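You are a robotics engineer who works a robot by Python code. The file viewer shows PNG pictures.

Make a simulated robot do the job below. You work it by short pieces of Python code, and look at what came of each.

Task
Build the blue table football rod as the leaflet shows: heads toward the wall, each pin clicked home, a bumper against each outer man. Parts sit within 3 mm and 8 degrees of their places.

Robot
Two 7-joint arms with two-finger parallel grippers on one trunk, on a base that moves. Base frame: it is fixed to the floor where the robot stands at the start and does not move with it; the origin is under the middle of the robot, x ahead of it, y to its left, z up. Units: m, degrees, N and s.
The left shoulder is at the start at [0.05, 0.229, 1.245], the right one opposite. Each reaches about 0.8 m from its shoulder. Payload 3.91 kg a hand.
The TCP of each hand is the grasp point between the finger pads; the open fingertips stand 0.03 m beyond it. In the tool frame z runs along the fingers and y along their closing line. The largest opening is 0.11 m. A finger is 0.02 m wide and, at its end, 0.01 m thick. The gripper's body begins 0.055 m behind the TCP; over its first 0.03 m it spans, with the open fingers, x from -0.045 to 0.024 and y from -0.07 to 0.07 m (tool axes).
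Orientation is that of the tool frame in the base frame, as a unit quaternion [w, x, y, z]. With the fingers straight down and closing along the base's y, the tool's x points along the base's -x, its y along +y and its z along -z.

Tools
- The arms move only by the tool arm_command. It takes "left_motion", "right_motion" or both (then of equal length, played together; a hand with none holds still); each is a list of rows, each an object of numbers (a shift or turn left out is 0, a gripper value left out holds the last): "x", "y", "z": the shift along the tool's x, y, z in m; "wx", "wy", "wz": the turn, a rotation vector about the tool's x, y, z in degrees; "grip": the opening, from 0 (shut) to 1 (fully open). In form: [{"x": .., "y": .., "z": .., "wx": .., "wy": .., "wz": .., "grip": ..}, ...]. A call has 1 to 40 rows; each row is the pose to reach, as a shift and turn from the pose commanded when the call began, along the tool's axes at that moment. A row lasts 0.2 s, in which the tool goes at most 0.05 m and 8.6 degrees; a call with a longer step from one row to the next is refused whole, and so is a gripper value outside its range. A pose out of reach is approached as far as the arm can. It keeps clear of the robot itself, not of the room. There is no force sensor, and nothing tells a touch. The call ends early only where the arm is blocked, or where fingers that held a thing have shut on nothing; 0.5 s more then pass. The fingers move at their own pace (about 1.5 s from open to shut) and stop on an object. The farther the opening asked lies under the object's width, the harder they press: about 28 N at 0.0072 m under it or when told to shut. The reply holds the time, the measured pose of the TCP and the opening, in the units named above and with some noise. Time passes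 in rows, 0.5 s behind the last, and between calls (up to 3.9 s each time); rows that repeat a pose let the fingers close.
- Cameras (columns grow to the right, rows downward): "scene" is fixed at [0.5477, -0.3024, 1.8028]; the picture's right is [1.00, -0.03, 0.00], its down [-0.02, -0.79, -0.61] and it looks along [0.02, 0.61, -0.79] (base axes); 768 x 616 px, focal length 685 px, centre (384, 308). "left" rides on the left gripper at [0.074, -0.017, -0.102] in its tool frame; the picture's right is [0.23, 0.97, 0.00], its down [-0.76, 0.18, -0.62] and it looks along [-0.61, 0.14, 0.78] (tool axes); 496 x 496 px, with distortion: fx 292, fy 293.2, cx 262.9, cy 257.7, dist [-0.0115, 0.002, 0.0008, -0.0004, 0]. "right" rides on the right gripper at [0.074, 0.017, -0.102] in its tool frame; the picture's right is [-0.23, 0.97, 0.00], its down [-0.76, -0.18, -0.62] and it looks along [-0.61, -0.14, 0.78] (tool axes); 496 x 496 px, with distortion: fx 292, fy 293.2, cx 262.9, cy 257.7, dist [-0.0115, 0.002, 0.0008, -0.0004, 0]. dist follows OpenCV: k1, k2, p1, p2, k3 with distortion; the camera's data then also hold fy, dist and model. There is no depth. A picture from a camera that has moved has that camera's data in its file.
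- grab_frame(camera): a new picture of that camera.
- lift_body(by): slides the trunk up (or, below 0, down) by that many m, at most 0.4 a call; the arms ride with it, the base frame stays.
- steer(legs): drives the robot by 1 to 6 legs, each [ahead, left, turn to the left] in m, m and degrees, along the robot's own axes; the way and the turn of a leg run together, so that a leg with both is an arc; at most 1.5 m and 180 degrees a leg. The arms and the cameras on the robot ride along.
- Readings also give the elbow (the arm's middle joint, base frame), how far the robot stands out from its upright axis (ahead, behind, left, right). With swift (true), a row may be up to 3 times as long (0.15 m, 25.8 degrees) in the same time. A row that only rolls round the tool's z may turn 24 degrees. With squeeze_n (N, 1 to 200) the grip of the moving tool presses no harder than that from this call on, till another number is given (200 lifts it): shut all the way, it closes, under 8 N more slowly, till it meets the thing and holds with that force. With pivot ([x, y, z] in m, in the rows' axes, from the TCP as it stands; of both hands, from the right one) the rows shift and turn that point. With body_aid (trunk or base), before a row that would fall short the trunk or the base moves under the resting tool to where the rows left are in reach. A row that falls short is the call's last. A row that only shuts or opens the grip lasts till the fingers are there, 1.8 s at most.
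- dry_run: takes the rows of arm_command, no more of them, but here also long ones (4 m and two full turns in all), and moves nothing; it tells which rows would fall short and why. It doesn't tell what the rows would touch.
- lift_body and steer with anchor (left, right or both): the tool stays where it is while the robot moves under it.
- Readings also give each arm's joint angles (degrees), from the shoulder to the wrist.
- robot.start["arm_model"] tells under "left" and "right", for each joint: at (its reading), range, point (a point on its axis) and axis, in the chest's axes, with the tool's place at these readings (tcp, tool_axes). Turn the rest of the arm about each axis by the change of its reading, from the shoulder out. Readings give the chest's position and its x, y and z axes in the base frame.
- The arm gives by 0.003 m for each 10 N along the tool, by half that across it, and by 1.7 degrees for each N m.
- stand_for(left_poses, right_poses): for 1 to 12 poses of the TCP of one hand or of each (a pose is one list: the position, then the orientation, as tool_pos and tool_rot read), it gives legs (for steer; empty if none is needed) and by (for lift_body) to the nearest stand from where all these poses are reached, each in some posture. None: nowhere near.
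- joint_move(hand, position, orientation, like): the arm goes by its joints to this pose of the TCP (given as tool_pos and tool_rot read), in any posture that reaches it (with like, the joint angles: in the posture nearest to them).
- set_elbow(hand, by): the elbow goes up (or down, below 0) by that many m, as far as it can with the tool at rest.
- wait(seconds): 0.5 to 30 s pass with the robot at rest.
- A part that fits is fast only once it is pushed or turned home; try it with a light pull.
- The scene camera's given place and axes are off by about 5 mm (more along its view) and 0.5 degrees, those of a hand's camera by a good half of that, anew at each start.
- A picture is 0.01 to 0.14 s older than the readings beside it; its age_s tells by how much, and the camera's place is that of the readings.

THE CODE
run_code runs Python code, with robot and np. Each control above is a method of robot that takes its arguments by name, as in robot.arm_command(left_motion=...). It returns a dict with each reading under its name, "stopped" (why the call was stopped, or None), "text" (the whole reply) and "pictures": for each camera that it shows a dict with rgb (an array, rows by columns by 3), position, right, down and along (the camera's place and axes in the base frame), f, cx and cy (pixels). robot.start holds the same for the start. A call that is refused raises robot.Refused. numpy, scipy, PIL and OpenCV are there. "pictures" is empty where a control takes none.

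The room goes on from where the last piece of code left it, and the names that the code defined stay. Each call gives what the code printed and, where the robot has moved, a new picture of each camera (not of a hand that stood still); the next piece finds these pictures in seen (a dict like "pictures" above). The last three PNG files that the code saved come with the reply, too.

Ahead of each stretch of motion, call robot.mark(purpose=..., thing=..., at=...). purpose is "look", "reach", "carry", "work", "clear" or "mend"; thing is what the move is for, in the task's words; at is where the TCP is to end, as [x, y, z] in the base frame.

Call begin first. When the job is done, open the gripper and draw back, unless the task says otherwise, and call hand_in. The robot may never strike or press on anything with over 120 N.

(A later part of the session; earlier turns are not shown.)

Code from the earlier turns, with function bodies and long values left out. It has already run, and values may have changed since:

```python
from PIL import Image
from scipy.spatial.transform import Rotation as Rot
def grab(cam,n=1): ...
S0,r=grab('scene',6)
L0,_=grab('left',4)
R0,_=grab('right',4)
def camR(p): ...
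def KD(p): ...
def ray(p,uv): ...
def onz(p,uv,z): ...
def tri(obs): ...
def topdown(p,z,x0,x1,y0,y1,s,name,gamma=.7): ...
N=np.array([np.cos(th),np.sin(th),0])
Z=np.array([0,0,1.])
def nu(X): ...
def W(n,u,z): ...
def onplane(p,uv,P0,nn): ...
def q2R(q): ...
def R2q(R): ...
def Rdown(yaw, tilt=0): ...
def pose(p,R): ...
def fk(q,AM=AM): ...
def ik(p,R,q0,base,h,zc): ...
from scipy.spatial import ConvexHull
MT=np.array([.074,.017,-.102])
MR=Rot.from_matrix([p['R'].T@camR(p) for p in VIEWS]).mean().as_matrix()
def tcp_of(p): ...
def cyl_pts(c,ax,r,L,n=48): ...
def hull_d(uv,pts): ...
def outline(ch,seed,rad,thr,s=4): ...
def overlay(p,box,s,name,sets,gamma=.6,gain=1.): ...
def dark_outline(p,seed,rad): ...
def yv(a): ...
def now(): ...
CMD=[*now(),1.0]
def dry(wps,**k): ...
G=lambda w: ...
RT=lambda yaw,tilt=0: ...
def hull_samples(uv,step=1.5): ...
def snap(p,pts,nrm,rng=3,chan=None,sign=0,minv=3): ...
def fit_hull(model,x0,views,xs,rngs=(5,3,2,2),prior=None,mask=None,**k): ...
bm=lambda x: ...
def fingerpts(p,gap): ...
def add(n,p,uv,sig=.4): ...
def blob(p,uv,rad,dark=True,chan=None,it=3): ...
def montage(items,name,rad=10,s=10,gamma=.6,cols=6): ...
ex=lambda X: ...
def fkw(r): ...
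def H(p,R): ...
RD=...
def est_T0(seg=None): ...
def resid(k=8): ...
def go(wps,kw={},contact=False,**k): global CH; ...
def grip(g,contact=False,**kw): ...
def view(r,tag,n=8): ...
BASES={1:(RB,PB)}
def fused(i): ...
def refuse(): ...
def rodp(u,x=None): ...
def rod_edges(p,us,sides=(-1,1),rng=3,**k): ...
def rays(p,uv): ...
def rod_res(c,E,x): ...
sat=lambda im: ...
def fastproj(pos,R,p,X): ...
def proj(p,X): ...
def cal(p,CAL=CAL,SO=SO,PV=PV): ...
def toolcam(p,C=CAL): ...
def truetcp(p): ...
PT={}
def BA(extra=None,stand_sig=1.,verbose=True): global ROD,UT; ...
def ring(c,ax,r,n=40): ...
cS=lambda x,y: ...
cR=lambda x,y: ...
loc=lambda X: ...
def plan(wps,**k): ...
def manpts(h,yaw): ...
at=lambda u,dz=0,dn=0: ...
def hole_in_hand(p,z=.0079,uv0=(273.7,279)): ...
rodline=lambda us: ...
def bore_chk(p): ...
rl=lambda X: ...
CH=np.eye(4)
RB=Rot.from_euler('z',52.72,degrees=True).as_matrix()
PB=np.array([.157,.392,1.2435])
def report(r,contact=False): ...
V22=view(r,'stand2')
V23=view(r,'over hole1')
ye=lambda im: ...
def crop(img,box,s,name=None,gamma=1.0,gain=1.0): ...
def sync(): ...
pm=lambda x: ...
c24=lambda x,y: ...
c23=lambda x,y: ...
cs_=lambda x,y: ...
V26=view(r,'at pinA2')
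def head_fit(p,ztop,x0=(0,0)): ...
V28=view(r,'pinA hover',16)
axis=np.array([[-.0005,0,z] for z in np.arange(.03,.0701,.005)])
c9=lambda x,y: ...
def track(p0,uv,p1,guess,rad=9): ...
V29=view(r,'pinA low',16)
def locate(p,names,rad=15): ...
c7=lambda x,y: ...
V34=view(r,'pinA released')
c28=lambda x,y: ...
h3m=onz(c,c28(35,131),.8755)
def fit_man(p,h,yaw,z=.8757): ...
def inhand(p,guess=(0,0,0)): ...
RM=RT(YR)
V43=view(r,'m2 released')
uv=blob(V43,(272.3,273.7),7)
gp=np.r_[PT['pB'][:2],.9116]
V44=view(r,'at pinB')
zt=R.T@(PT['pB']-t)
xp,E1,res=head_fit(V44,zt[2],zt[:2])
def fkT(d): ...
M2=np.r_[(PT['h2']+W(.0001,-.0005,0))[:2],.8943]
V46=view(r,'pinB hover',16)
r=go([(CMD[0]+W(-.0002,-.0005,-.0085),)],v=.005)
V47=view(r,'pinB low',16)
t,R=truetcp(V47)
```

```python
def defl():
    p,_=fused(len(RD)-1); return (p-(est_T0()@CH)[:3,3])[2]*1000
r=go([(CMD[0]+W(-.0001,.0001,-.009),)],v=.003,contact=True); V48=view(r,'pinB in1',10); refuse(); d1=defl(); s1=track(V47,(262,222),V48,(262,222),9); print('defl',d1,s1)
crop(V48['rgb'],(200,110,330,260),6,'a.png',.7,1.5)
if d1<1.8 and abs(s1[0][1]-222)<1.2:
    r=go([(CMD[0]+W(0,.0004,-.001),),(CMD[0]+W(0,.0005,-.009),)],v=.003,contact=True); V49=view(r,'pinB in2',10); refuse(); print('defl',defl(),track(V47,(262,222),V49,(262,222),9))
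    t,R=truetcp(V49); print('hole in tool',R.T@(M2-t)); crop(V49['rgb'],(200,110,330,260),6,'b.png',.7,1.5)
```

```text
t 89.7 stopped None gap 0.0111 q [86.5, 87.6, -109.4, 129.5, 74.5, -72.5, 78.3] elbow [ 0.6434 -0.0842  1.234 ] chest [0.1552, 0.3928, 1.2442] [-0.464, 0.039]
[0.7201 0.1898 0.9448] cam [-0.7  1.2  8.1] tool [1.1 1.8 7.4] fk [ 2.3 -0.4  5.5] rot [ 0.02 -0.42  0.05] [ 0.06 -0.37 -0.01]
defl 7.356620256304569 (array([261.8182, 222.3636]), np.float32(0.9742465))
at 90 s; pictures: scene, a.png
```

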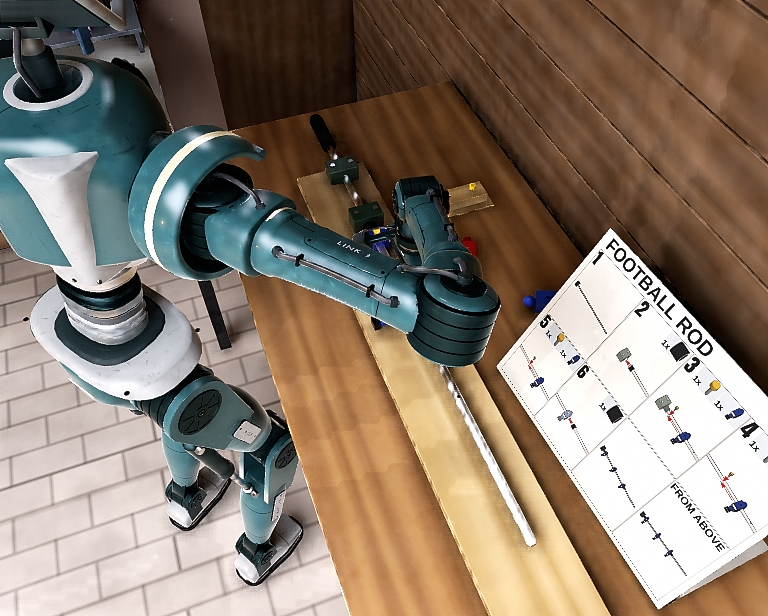

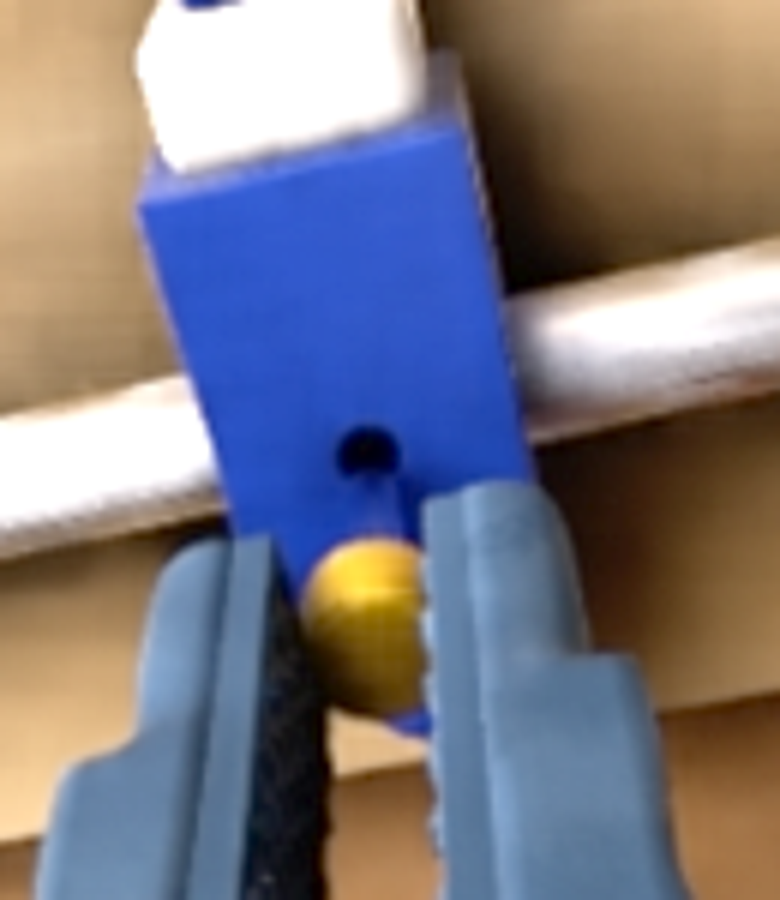

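```python
V48h,_=grab('right',24); V48['rgb']=V48h['rgb']
t,R=truetcp(V48); hz_=(R.T@(M2-t)); print(hz_)
ims=[crop(p['rgb'],(242,172,282,236),12,None,.7,1.7) for p in (V48,V46,V29)]
M=Image.new('RGB',(1440,768)); [M.paste(im,(480*i,0)) for i,im in enumerate(ims)]; M.save('a.png')
ims=[crop(p['rgb'],(242,194,282,238),12,None,.7,1.3) for p in (V44,V26,V34)]
M=Image.new('RGB',(1440,528)); [M.paste(im,(480*i,0)) for i,im in enumerate(ims)]; M.save('b.png')
uvh=blob(V44,(235,103),13); c=cal(V44); t,R=truetcp(V44)
for z in (.873,.875): X=onz(c,uvh,z); print(nu(X),R.T@(X+.05*N-t))
print(nu(onz(c,(281.5,288.5),.888)))
```

```text
[ 0.0018 -0.0007  0.0578]
[0.8507 0.4398 0.873 ] [-0.0003  0.0001  0.0395]
[0.8503 0.44   0.875 ] [0.     0.0004 0.0375]
[0.95   0.4394 0.888 ]
at 90 s; pictures: a.png, b.png
```

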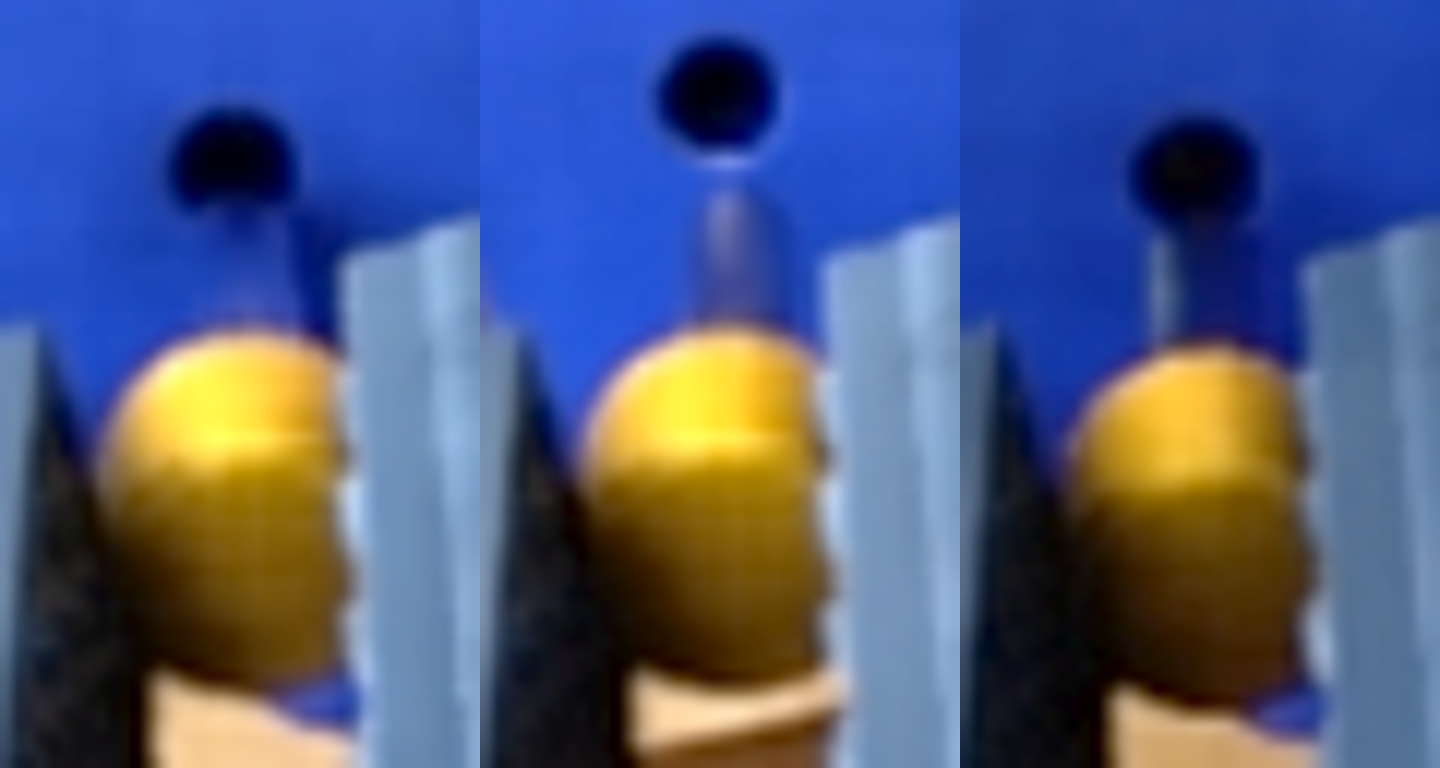

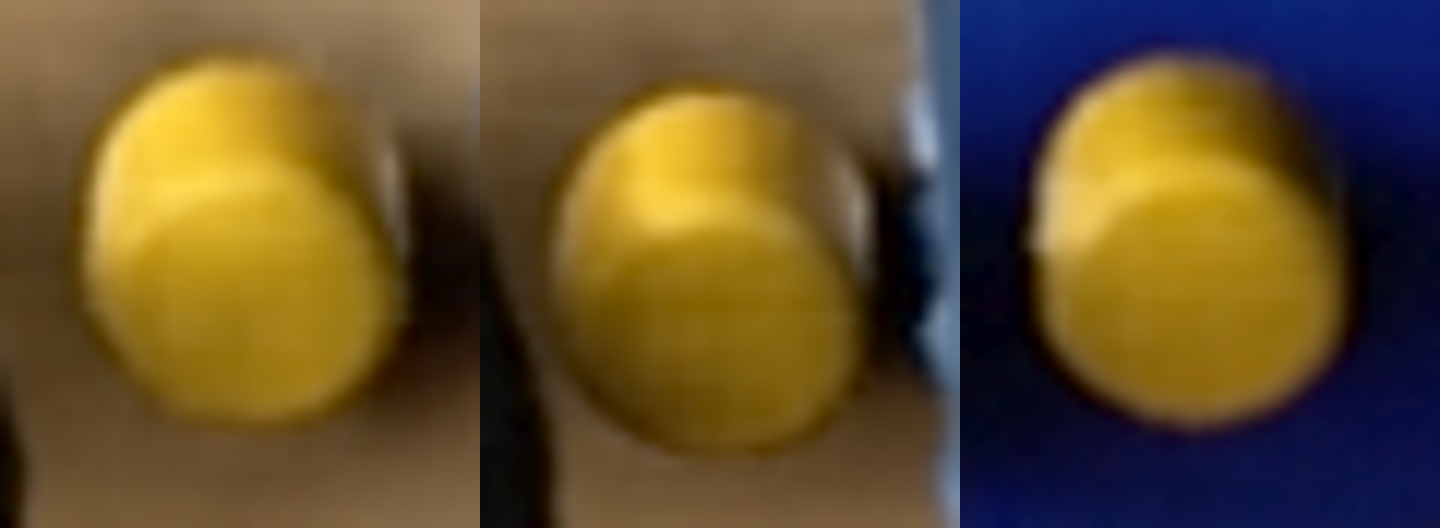

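```python
tc=toolcam(V48); print(onplane(tc,(260.9,184.9),Z*.0578,Z),onplane(tc,(262.2,189.3),Z*.0578,Z),onplane(tc,(263.4,184.3),Z*.0592,Z))
robot.mark(purpose='mend',thing='pin',at=list(M2+Z*.06))
r=go([(CMD[0]+W(0,0,.0095),),(CMD[0]+W(-.002,.0002,.0098),)],v=.005,contact=True); V50=view(r,'pinB low2',16); refuse()
t,R=truetcp(V50); hz_=R.T@(M2-t); print('hole in tool',hz_)
overlay(V50,(235,160,290,240),13,'a.png',[(proj(tc,axis+[.0005,.0002,0]),'red'),(proj(tc,ring([0,.0002,hz_[2]],Z,.003,16)),'lime')],gamma=.7,gain=1.6)
```

```text
[ 0.0023 -0.0002  0.0578] [-0.0005 -0.      0.0578] [0.0017 0.0012 0.0592]
t 90.9 stopped None gap 0.0111 q [86.6, 88.0, -109.0, 130.1, 75.0, -73.2, 78.4] elbow [ 0.6412 -0.086   1.238 ] chest [0.1546, 0.3931, 1.2449] [-0.464, 0.039]
[0.7181 0.19   0.9546] cam [-0.4 -0.5  0.3] tool [ 1.2 -1.  -0.8] fk [ 1.4 -1.4 -1.4] rot [-0.17 -0.02 -0.04] [-0.13 -0.11 -0.01]
hole in tool [-0.0008  0.001   0.0604]
at 91 s; pictures: scene, a.png
```

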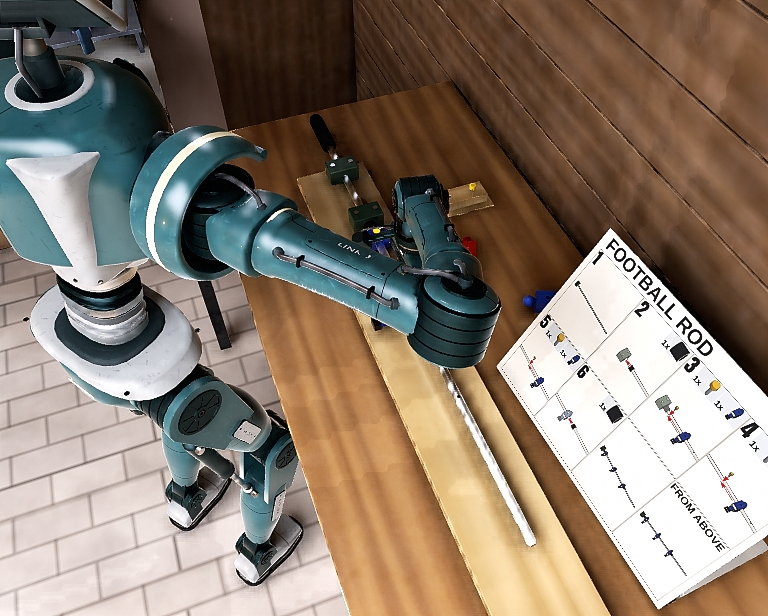

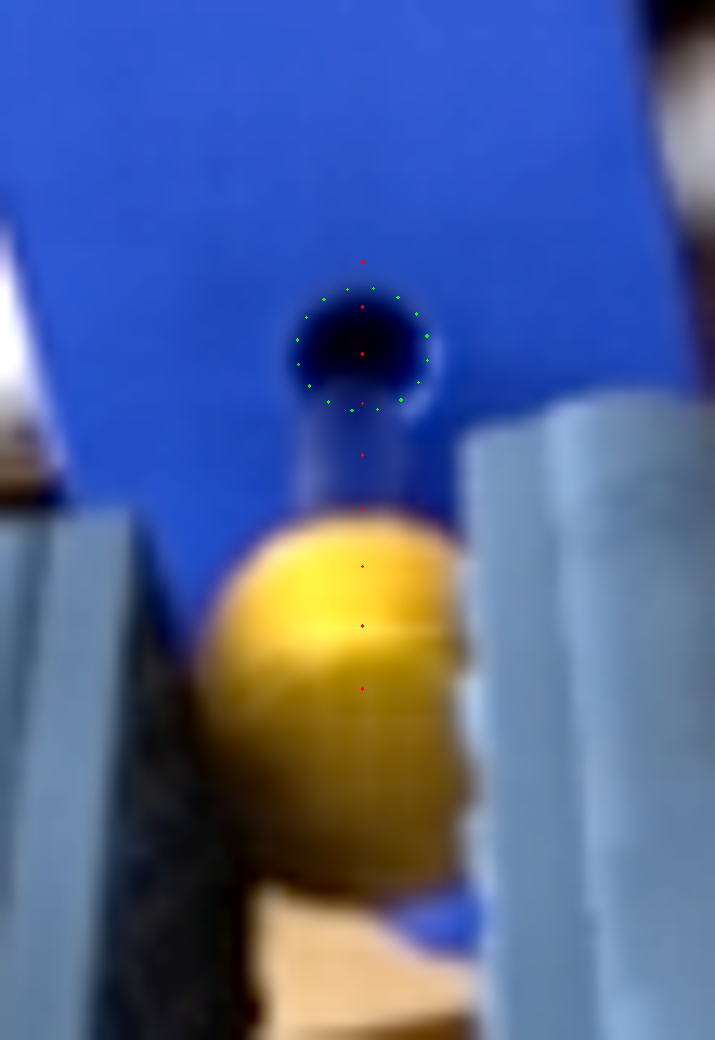

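```python
robot.mark(purpose='work',thing='pin',at=list(M2+Z*.033))
r=go([(CMD[0]+W(-.0003,.0001,-.002),),(CMD[0]+W(-.0003,.0001,-.007),)],v=.003,contact=True); V51=view(r,'pinB in1b',10); refuse(); d1=defl(); s1=track(V47,(262,222),V51,(262,222),9); print('defl',d1,s1)
crop(V51['rgb'],(200,110,330,260),6,'a.png',.7,1.5)
if d1<1.8 and abs(s1[0][1]-222)<1.2:
    r=go([(CMD[0]+W(.0002,.0004,-.001),),(CMD[0]+W(.0003,.0005,-.009),)],v=.003,contact=True); V52=view(r,'pinB in2',10); refuse(); print('defl',defl(),track(V47,(262,222),V52,(262,222),9))
    t,R=truetcp(V52); print('hole in tool',R.T@(M2-t)); crop(V52['rgb'],(200,110,330,260),6,'b.png',.7,1.5)
```

```text
t 92.2 stopped None gap 0.0111 q [85.6, 87.4, -109.5, 129.8, 73.9, -72.1, 79.0] elbow [ 0.6429 -0.0832  1.2337] chest [0.1546, 0.3932, 1.245] [-0.464, 0.039]
[0.7178 0.1901 0.9476] cam [0.2 1.  0.4] tool [0.7 1.3 0. ] fk [ 0.7 -0.8 -1.2] rot [-0.17 -0.01 -0.08] [-0.13 -0.11 -0.01]
defl 0.4448270297566781 (array([261.8182, 222.6364]), np.float32(0.909787))
t 93.5 stopped None gap 0.0111 q [84.6, 86.8, -110.1, 129.1, 72.9, -70.8, 79.5] elbow [ 0.6429 -0.0806  1.2317] chest [0.1544, 0.393, 1.245] [-0.464, 0.039]
[0.7181 0.1906 0.9386] cam [0.1 0.5 2.1] tool [-0.2 -0.4  0.9] fk [ 0.8 -1.4 -0.1] rot [-0.05 -0.14 -0.01] [-0.15 -0.22 -0.01]
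defl 1.6570240984931095 (array([261.8182, 225.2727]), np.float32(0.802806))
hole in tool [-0.0013 -0.0001  0.046 ]
at 94 s; pictures: scene, right, a.png, b.png
```

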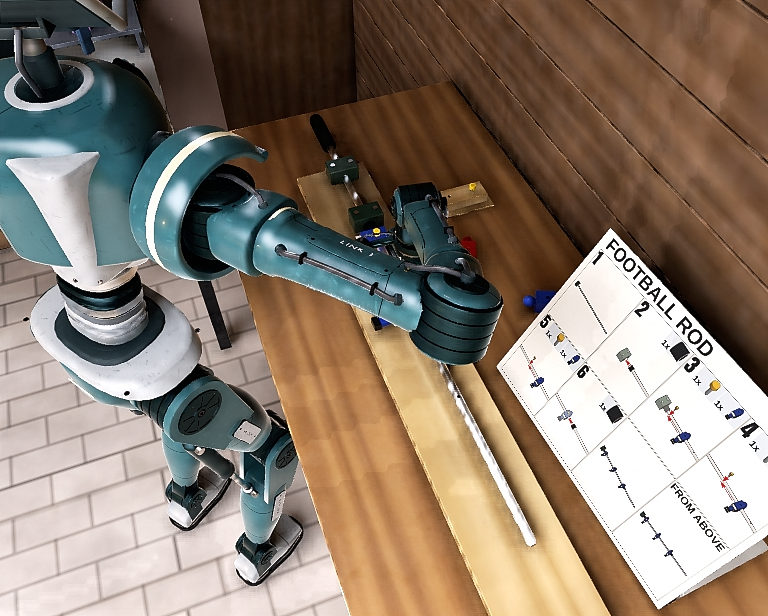

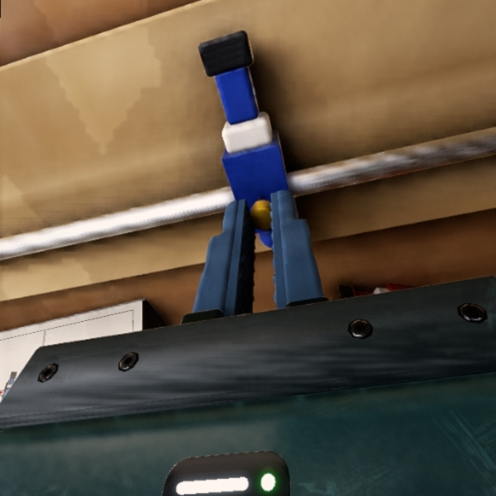

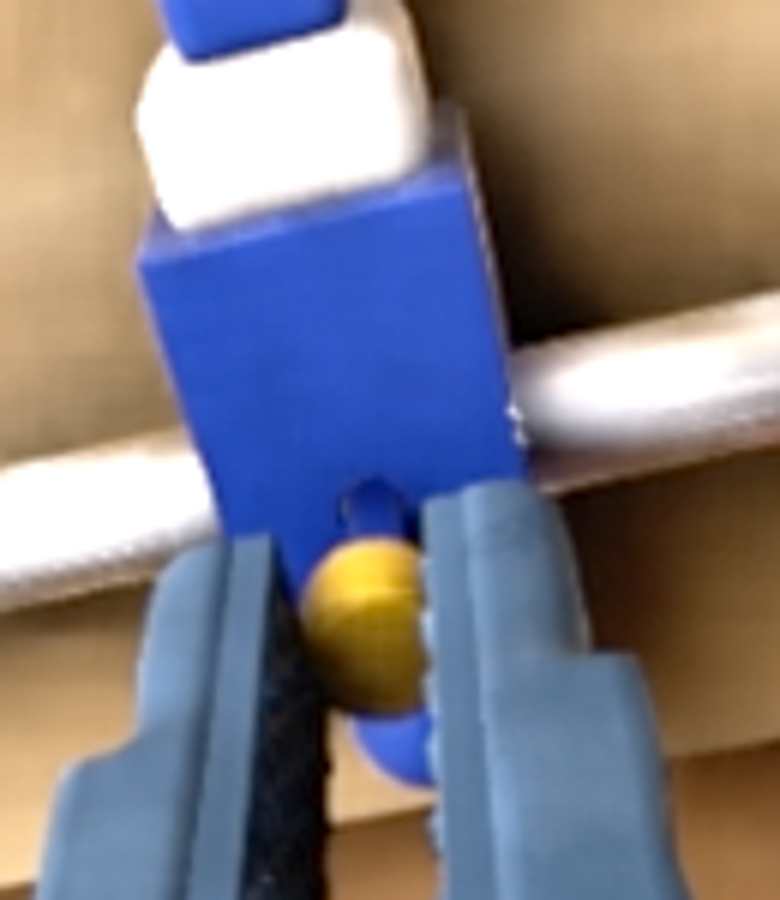

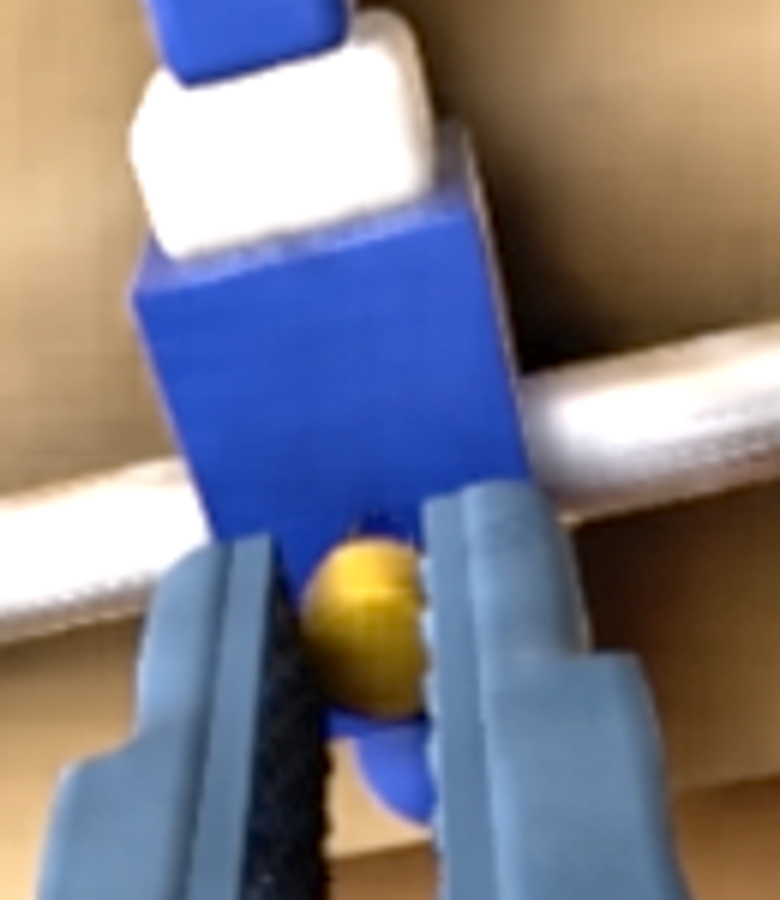

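```python
r=go([(CMD[0]+W(.0003,0,-.0165),)],v=.004,contact=True); V53=view(r,'pinB in3',12); refuse()
t,R=truetcp(V53); hz_=R.T@(M2-t); d=defl(); print('hole in tool',hz_,'defl',d)
crop(V53['rgb'],(200,110,330,260),6,'a.png',.7,1.5)
if hz_[2]<.0355:
    r=go([(CMD[0]+W(0,0,(d+3.1)/1000),)],v=.004,contact=True); V54=view(r,'pinB pull',12); refuse()
    t,R=truetcp(V54); print('hole in tool',R.T@(M2-t),'defl',defl())
    for uv in [(252,33),(198,45),(222,135),(140,310),(262,212)]:
        q,sc=track(V53,uv,V54,uv,10); print(uv,q-uv,round(sc,2))
    crop(V54['rgb'],(200,110,330,260),6,'b.png',.7,1.5)
```

```text
t 95.0 stopped None gap 0.0111 q [82.8, 85.7, -110.9, 127.8, 71.2, -68.4, 79.8] elbow [ 0.648  -0.081   1.2309] chest [0.1551, 0.3927, 1.2443] [-0.464, 0.039]
[0.7184 0.1906 0.9221] cam [0.1 0.6 6.3] tool [ 0.2 -0.7  5.2] fk [ 1.8 -0.7  3.3] rot [ 0.01 -0.29 -0.11] [ 0.08 -0.26 -0.01]
hole in tool [-0.0004 -0.0005  0.033 ] defl 5.228046394951114
t 96.0 stopped None gap 0.0111 q [82.8, 86.0, -110.7, 128.1, 71.2, -68.6, 79.9] elbow [ 0.6465 -0.0768  1.2317] chest [0.1578, 0.3931, 1.2444] [-0.464, 0.039]
[0.7184 0.1906 0.9304] cam [ 1.2 -0.9 -2.6] tool [ 0.1 -0.9 -3. ] fk [ 1.2 -1.4 -3.7] rot [ 0.05 -0.04 -0.11] [ 0.1  -0.15 -0.01]
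hole in tool [-0.0005  0.0002  0.0335] defl -2.5782005364057836
(252, 33) [-0.1818 -0.2727] 1.0
(198, 45) [0.0909 0.1818] 0.99
(222, 135) [0.0909 0.1818] 1.0
(140, 310) [0.0909 0.3636] 1.0
(262, 212) [0.0909 0.0909] 1.0
at 96 s; pictures: scene, right, a.png, b.png
```

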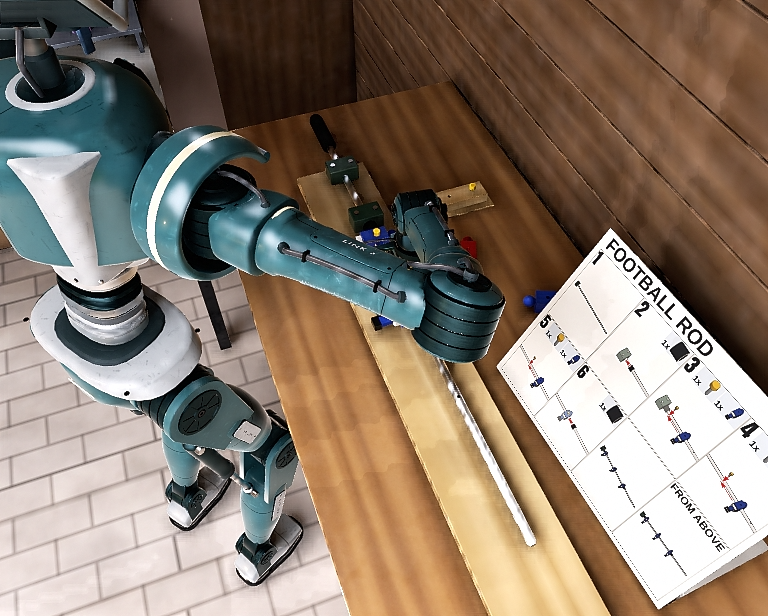

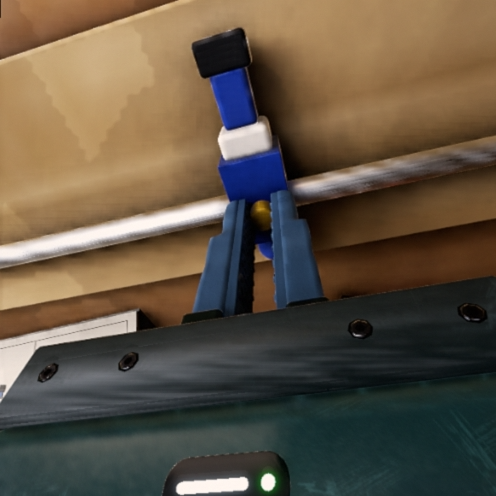

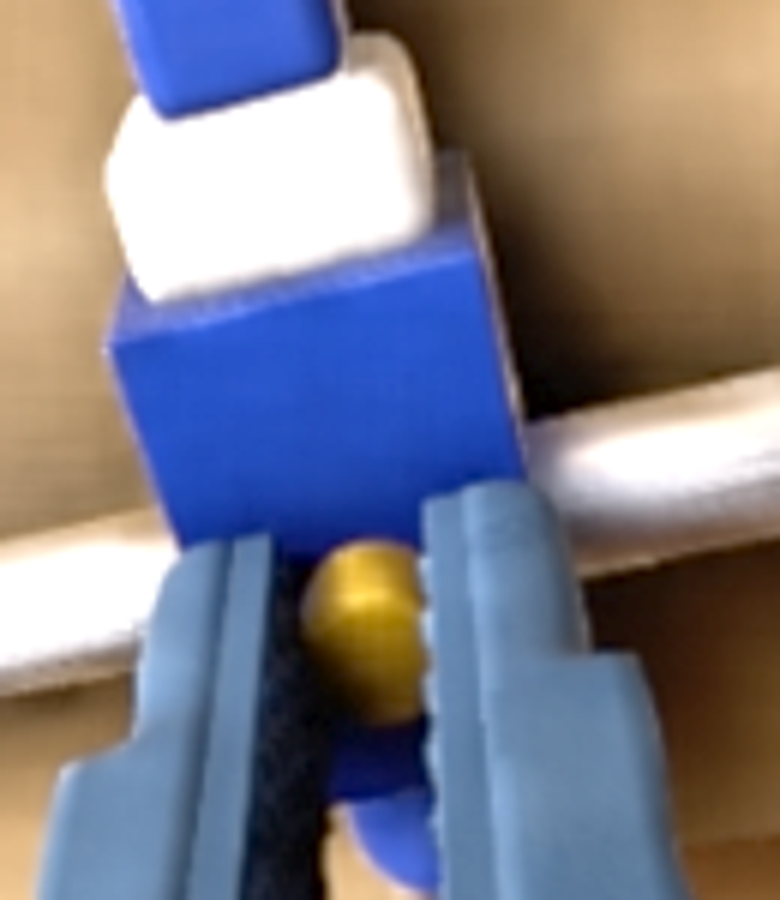

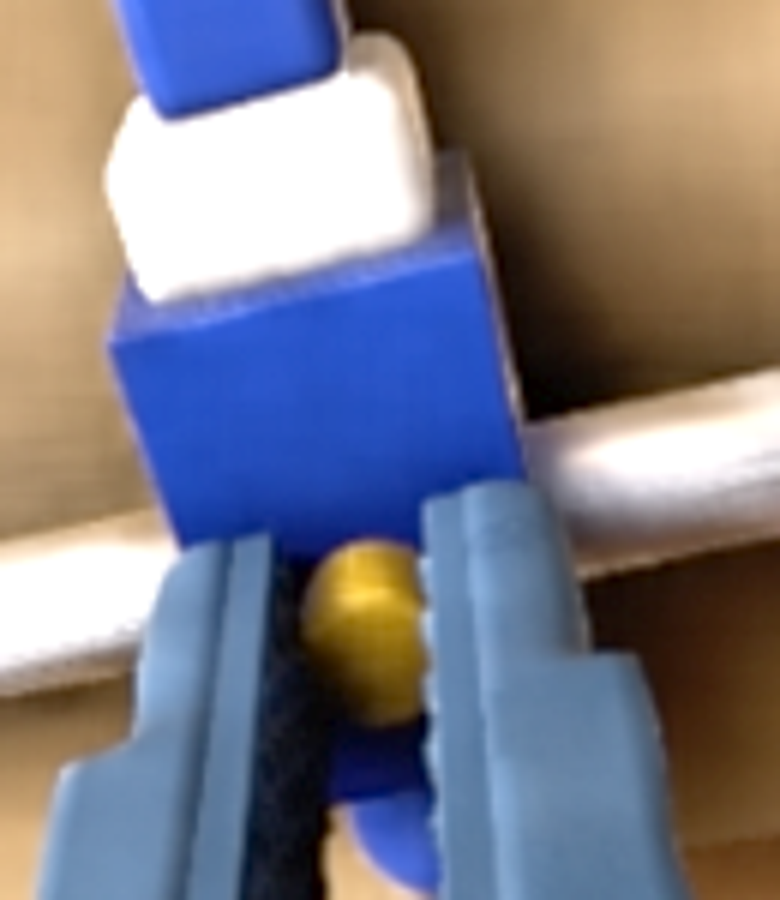

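```python
robot.mark(purpose='clear',thing='pin',at=list(CMD[0]+Z*.022))
r=grip(G(.026),contact=True); V55=view(r,'pinB released'); refuse()
X,e=tri([(cal(V46),(150,282)),(cal(S0),(496.5,366))]); print('leaflet corner',nu(X),e); BL=X
BR=onz(cal(S0),(657.5,608.5),X[2]); ax=(BL-BR)/np.linalg.norm(BL-BR); TL=onplane(cal(S0),(610.5,227.5),BL,ax); print(nu(BR),nu(TL),np.linalg.norm(BL-BR),np.linalg.norm(TL-BL))
for p,uvs in [(V22,[(0,318),(38,345)]),(V23,[(0,322),(33,346)])]:
    print([nu(onplane(cal(p),uv,BL,ax)) for uv in uvs])
TILT=-27; y3=154.6
R3=RT(y3,TILT); piv=h3m-yv(y3+19.2)*.0265; piv[2]=.8625
g3=piv-R3[:,2]*.0255
low=min((g3+R3@[sx*.01,0,.03])[2] for sx in(-1,1)); print('tcp',nu(g3),'lowest',low,'wrist',nu(g3-R3[:,2]*.19),'cam',nu(g3+R3@MT))
B3=R3.T@(np.r_[h3m[:2],.8625]-g3); print('bore in tool',B3)
hand=np.array([[x,y,z] for x in(-.026,.026) for y in(-.052,.052) for z in(-.055,-.1)]+[[x,y,z] for x in(.055,.105) for y in(-.005,.042) for z in(-.085,-.135)]+[[-.065,y,z] for y in(-.02,.02) for z in(-.07,-.12)])
print('min clearance to the edge plane',((g3+hand@R3.T-BL)@ax).min())
sync()
w=[(CMD[0]+Z*.02,None,G(.03),.025),(W(.83,.235,.975),RT(85,-12),G(.045)),(W(.915,.18,.955),RT(145,-25),G(.05)),(g3-R3[:,2]*.055,R3)]
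dry(w+[(g3,)],w=8.3,v=.045)
crop(V55['rgb'],(180,110,360,290),5,'a.png',.6,1.3)
```

```text
t 96.8 stopped None gap 0.0261 q [83.0, 86.2, -110.4, 128.4, 71.6, -69.0, 79.9] elbow [ 0.6479 -0.0793  1.232 ] chest [0.1557, 0.3923, 1.2449] [-0.464, 0.039]
[0.7184 0.1906 0.9304] cam [-1.5 -0.3 -0.5] tool [-0.3  0.   0.7] fk [ 0.4 -1.  -1.1] rot [ 0.09 -0.19 -0.07] [ 0.19 -0.28 -0.12]
leaflet corner [0.8139 0.053  0.8528] [array([-0.1, -0.2]), array([ 0.1, -0.1])]
[ 0.8379 -0.3666  0.8528] [0.9625 0.0615 1.1151] 0.42030809902009225 0.3015946040800632
[array([0.8202, 0.0534, 0.851 ]), array([0.8747, 0.0565, 0.8493])]
[array([0.8999, 0.0579, 0.8519]), array([0.9478, 0.0607, 0.8512])]
tcp [0.9668 0.1303 0.8852] lowest 0.8539505656437569 wrist [0.8888 0.1673 1.0545] cam [0.9772 0.1066 1.0097]
bore in tool [-0.0236  0.      0.0135]
min clearance to the edge plane 0.0052471899601702005
22 every row is in reach
at 97 s; pictures: scene, right, a.png
```

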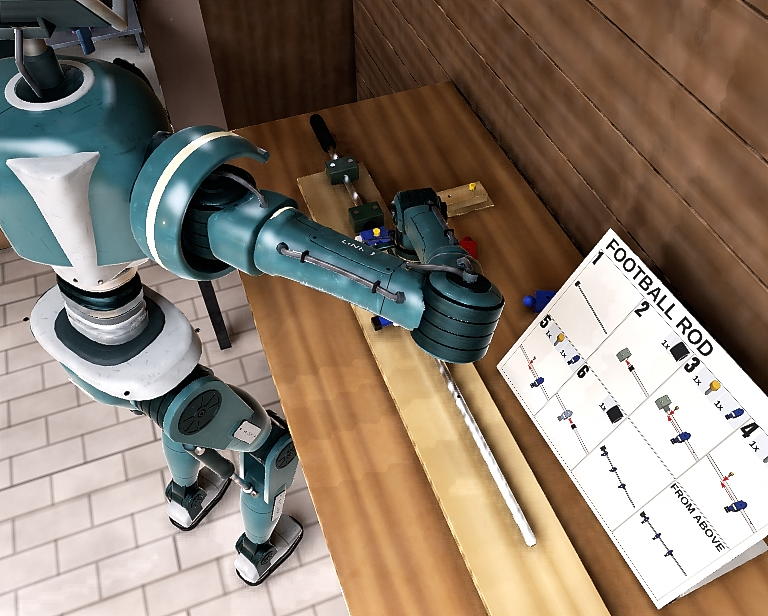

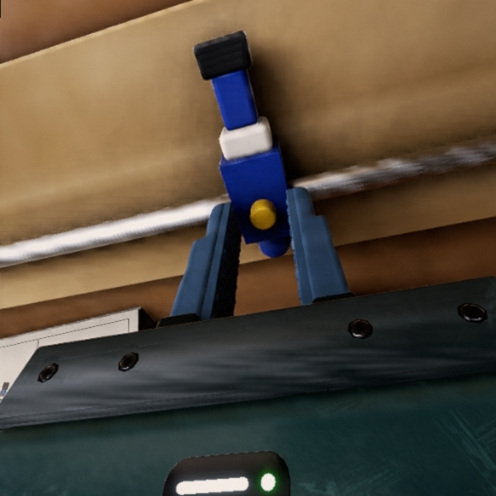

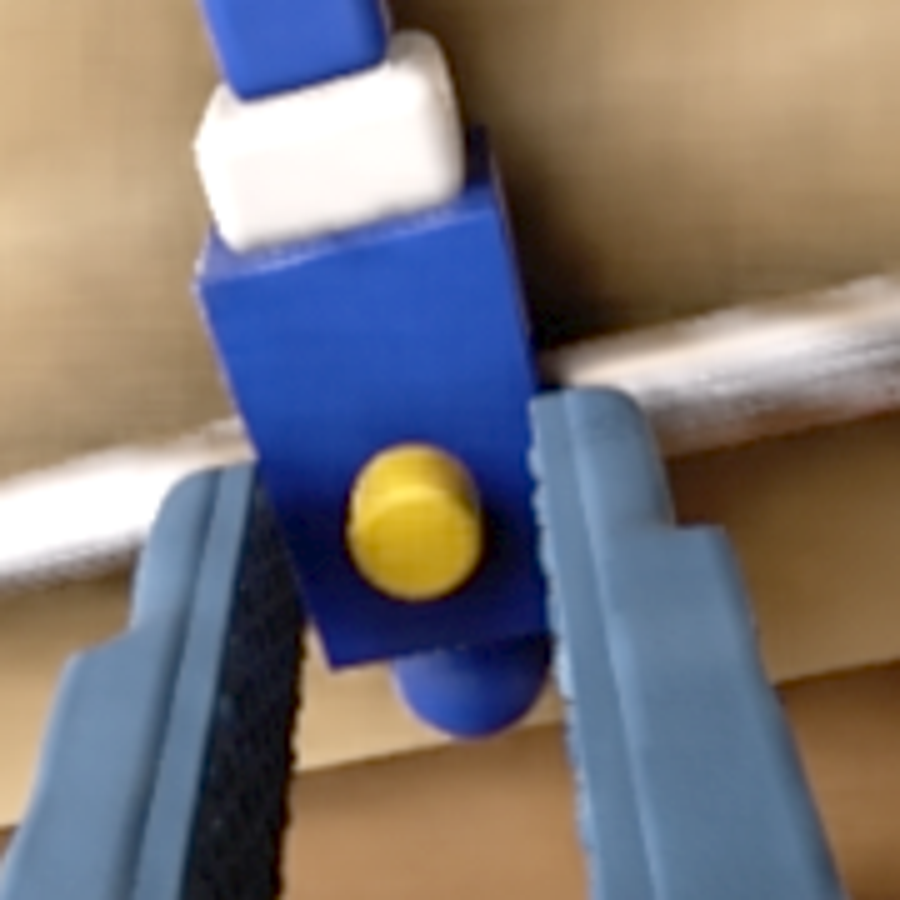

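```python
t,R=tcp_of(R0)
def cambox(h=.016,back=.032,front=.002):
    e=np.linspace(0,1,8); P_=[]
    for a in(-h,h):
        for b in(-h,h): P_+=[[a,b,front-(front+back)*s] for s in e]
        for c in(front,-back): P_+=[[a,-h+2*h*s,c] for s in e]+[[-h+2*h*s,a,c] for s in e]
    return np.array(P_)
cb=MT+cambox()@MR.T
overlay(S0,(130,380,300,560),6,'a.png',[(proj(cal(S0),t+cb@R.T),'red')],gamma=.7)
cl=cal(L0); overlay(S0,(95,95,240,250),6,'b.png',[(proj(cal(S0),cl['position']+cambox()@camR(cl).T),'red')],gamma=.7)
for T_ in(-27,-32,-36):
    R_=RT(y3,T_); g=piv-R_[:,2]*.0255; print(T_,((g+cb@R_.T-BL)@ax).min(),((g+hand[:8]@R_.T-BL)@ax).min())
```

```text
-27 0.015326013109236302 0.023716159070395974
-32 0.022622462363930267 0.02718525591496578
-36 0.028491086944711256 0.02990759032121518
at 97 s; pictures: a.png, b.png
```

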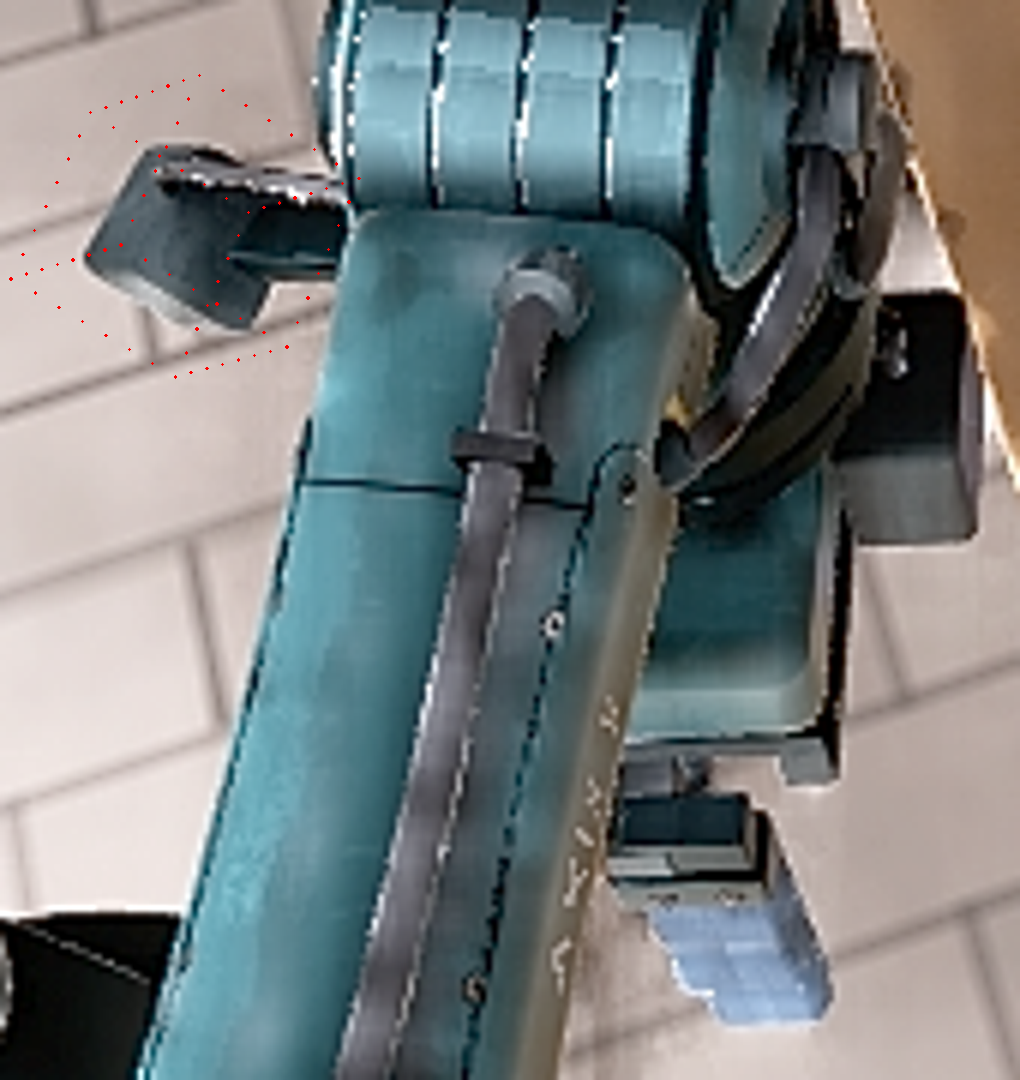

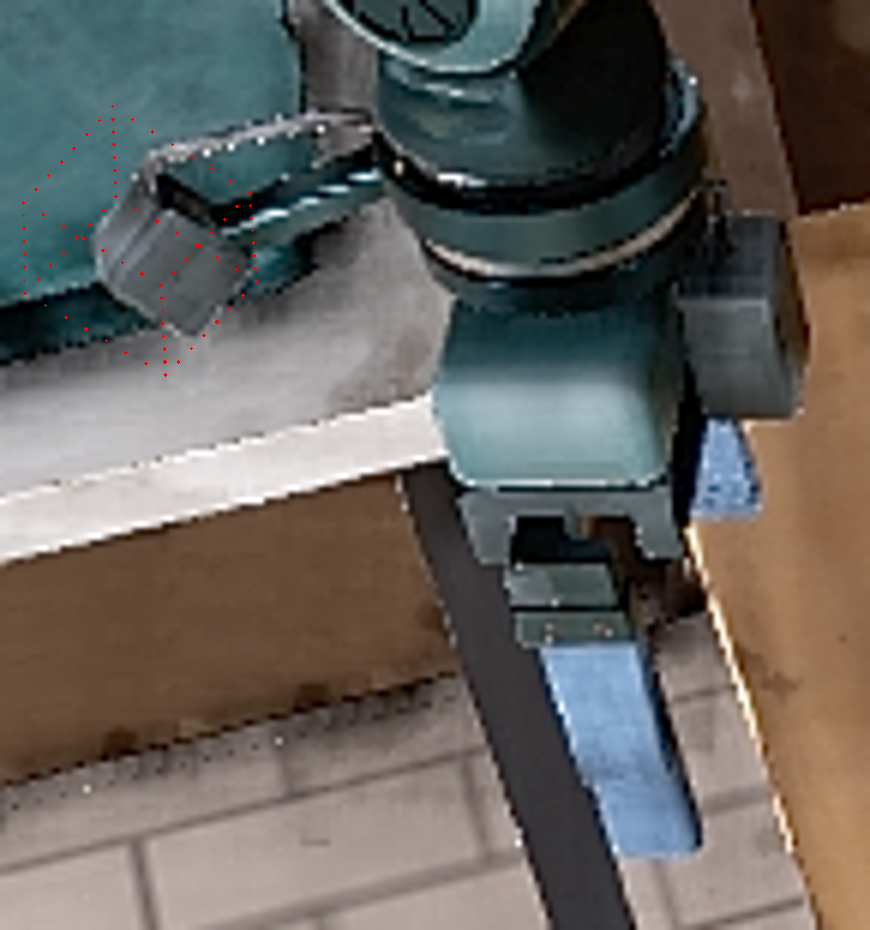

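```python
nb=np.cross(ax,Z); BK=BL+nb*2*((TL-BL)@nb); tent=np.array([BL,TL,BK]); tent=np.r_[tent,tent-ax*.42]; TE=ConvexHull(tent).equations
from scipy.spatial import cKDTree
g_=np.linspace(0,1,60); surf=np.array([a+(TL-a)*s-ax*.42*t for a in(BL,BK) for s in g_ for t in np.linspace(0,1,85)]); KT=cKDTree(surf)
handpts=np.r_[hand[:8],hand[16:],MT+cambox(.012,.024)@MR.T,[[x,y,z] for x in(-.01,.01) for y in(-.04,.04) for z in(0,.03)]]
def pathcheck(w,extra=None,**k):
    rows,_=plan(w,**k); q=np.array(RD[-1]['q']); out=[]
    for a in rows:
        p=CMD[0]+CMD[1]@[a['x'],a['y'],a['z']]; R=CMD[1]@Rot.from_rotvec([a['wx'],a['wy'],a['wz']],degrees=True).as_matrix()
        q,e=ik(p,R,q,PB,52.72,PB[2]); pts=fk(q)[2]@RB.T+PB; arm=np.linspace(pts[3],pts[5],12)
        hp=handpts if extra is None else np.r_[handpts,extra]
        out.append((KT.query(p+hp@R.T)[0].min(),KT.query(arm)[0].min()-.06,(p+hp@R.T)[:,2].min(),*q))
    print(np.round(np.array(out)*([1000]*3+[1]*7)).astype(int))
TILT=-30; R3=RT(y3,TILT); piv=h3m-yv(y3+19.2)*.027; piv[2]=.8625; g3=piv-R3[:,2]*.0255
w=[(CMD[0]+Z*.02,None,G(.03),.025),(W(.83,.235,.975),RT(85,-14),G(.045)),(W(.915,.18,.955),RT(145,-28),G(.05)),(g3-R3[:,2]*.055,R3)]
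pathcheck(w+[(g3,)],w=8.3,v=.045); dry(w+[(g3,)],w=8.3,v=.045)
```

```text
Traceback (most recent call last):
  File "code71", line 16, in <module>
    pathcheck(w+[(g3,)],w=8.3,v=.045); dry(w+[(g3,)],w=8.3,v=.045)
    ~~~~~~~~~^^^^^^^^^^^^^^^^^^^^^^^^
TypeError: pathcheck() got multiple values for argument 'w'
at 97 s; pictures: none, as the robot has not moved
```

```python
def pathcheck(wps,extra=None,**k):
    rows,_=plan(wps,**k); q=np.array(RD[-1]['q']); out=[]
    for a in rows:
        p=CMD[0]+CMD[1]@[a['x'],a['y'],a['z']]; R=CMD[1]@Rot.from_rotvec([a['wx'],a['wy'],a['wz']],degrees=True).as_matrix()
        q,e=ik(p,R,q,PB,52.72,PB[2]); pts=fk(q)[2]@RB.T+PB; arm=np.linspace(pts[3],pts[5],12)
        hp=handpts if extra is None else np.r_[handpts,extra]
        out.append((KT.query(p+hp@R.T)[0].min(),KT.query(arm)[0].min()-.06,(p+hp@R.T)[:,2].min(),*q))
    print(np.round(np.array(out)*([1000]*3+[1]*7)).astype(int))
pathcheck(w+[(g3,)],w=8.3,v=.045); dry(w+[(g3,)],w=8.3,v=.045)
```

```text
[[ 141  194  911   84   87 -109  129   74  -71   79]
 [ 141  193  921   86   86 -108  128   76  -74   73]
 [ 137  187  923   87   84 -107  125   78  -75   64]
 [ 135  181  925   87   82 -107  123   80  -77   56]
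 [ 135  176  926   88   79 -107  120   82  -79   47]
 [ 133  172  928   88   77 -107  117   83  -80   39]
 [ 132  169  930   89   75 -107  114   84  -82   30]
 [ 134  166  933   89   73 -106  112   84  -83   22]
 [ 137  163  935   90   71 -106  109   84  -85   14]
 [ 142  162  937   90   68 -107  107   85  -86    5]
 [ 149  161  940   91   66 -107  104   84  -87   -3]
 [ 155  159  942   91   65 -107  102   84  -88  -11]
 [ 151  158  941   91   64 -108  101   82  -88  -19]
 [ 138  156  938   92   64 -109  101   78  -87  -26]
 [ 126  153  935   92   64 -110  101   75  -86  -34]
 [ 115  150  932   92   65 -111  100   71  -85  -41]
 [ 106  146  930   92   66 -112  101   68  -83  -48]
 [  97  141  928   93   67 -114  101   65  -81  -56]
 [  87  135  926   93   68 -115  101   61  -78  -63]
 [  75  125  921   93   69 -116  100   58  -74  -71]
 [  48   96  903   91   72 -118   97   54  -65  -79]
 [  43   66  872   87   70 -119   90   53  -57  -81]
 [  40   54  854   84   68 -120   85   54  -54  -82]]
23 every row is in reach
at 97 s; pictures: scene
```

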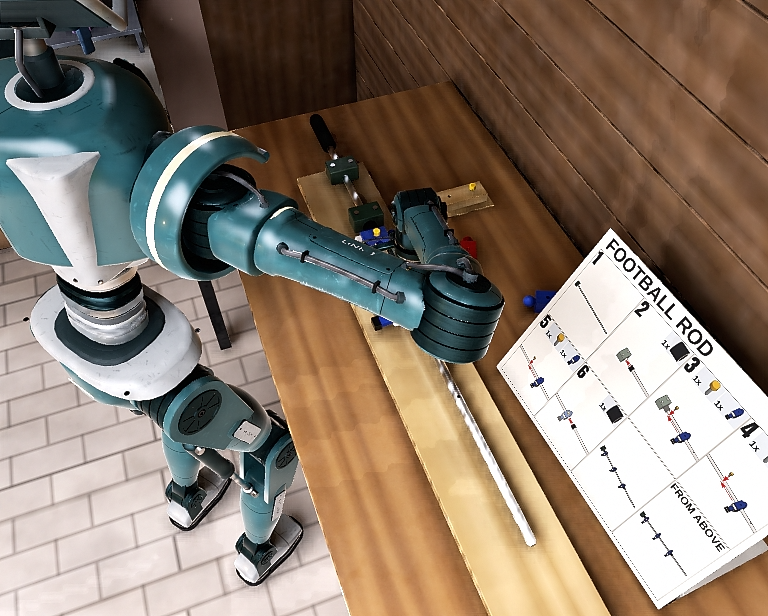

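```python
robot.mark(purpose='reach',thing='blue man',at=list(g3))
w[-1]=(g3-R3[:,2]*.05,R3,G(.05),.025)
r=go(w,w=8.3,v=.045); V56=view(r,'over m3'); refuse()
h3b,y3b,uv=fit_man(V56,h3m,y3+19.2); print(nu(h3b),y3b-19.2,nu(h3m))
overlay(V56,(100,20,440,330),3.5,'a.png',[(proj(cal(V56),manpts(h3b,y3+19.2)),'red')],gamma=.6)
```

```text
t 101.8 stopped None gap 0.0499 q [92.9, 72.8, -121.6, 95.6, 53.5, -61.4, -81.1] elbow [ 0.6947 -0.0272  1.2374] chest [0.1568, 0.3935, 1.2438] [-0.464, 0.039]
[0.943  0.1416 0.928 ] cam [-1.  -0.   1.1] tool [ 0.  -0.9  1.6] fk [ 0.7 -1.6  1.1] rot [ 0.09 -0.1  -0.07] [ 0.04  0.05 -0.02]
side [ -0.3584 -15.1069]
side [ 0.2602 15.1263]
[0.9531 0.1372 0.8757] 154.24167357710883 [0.9533 0.1367 0.8755]
at 102 s; pictures: scene, right, a.png
```

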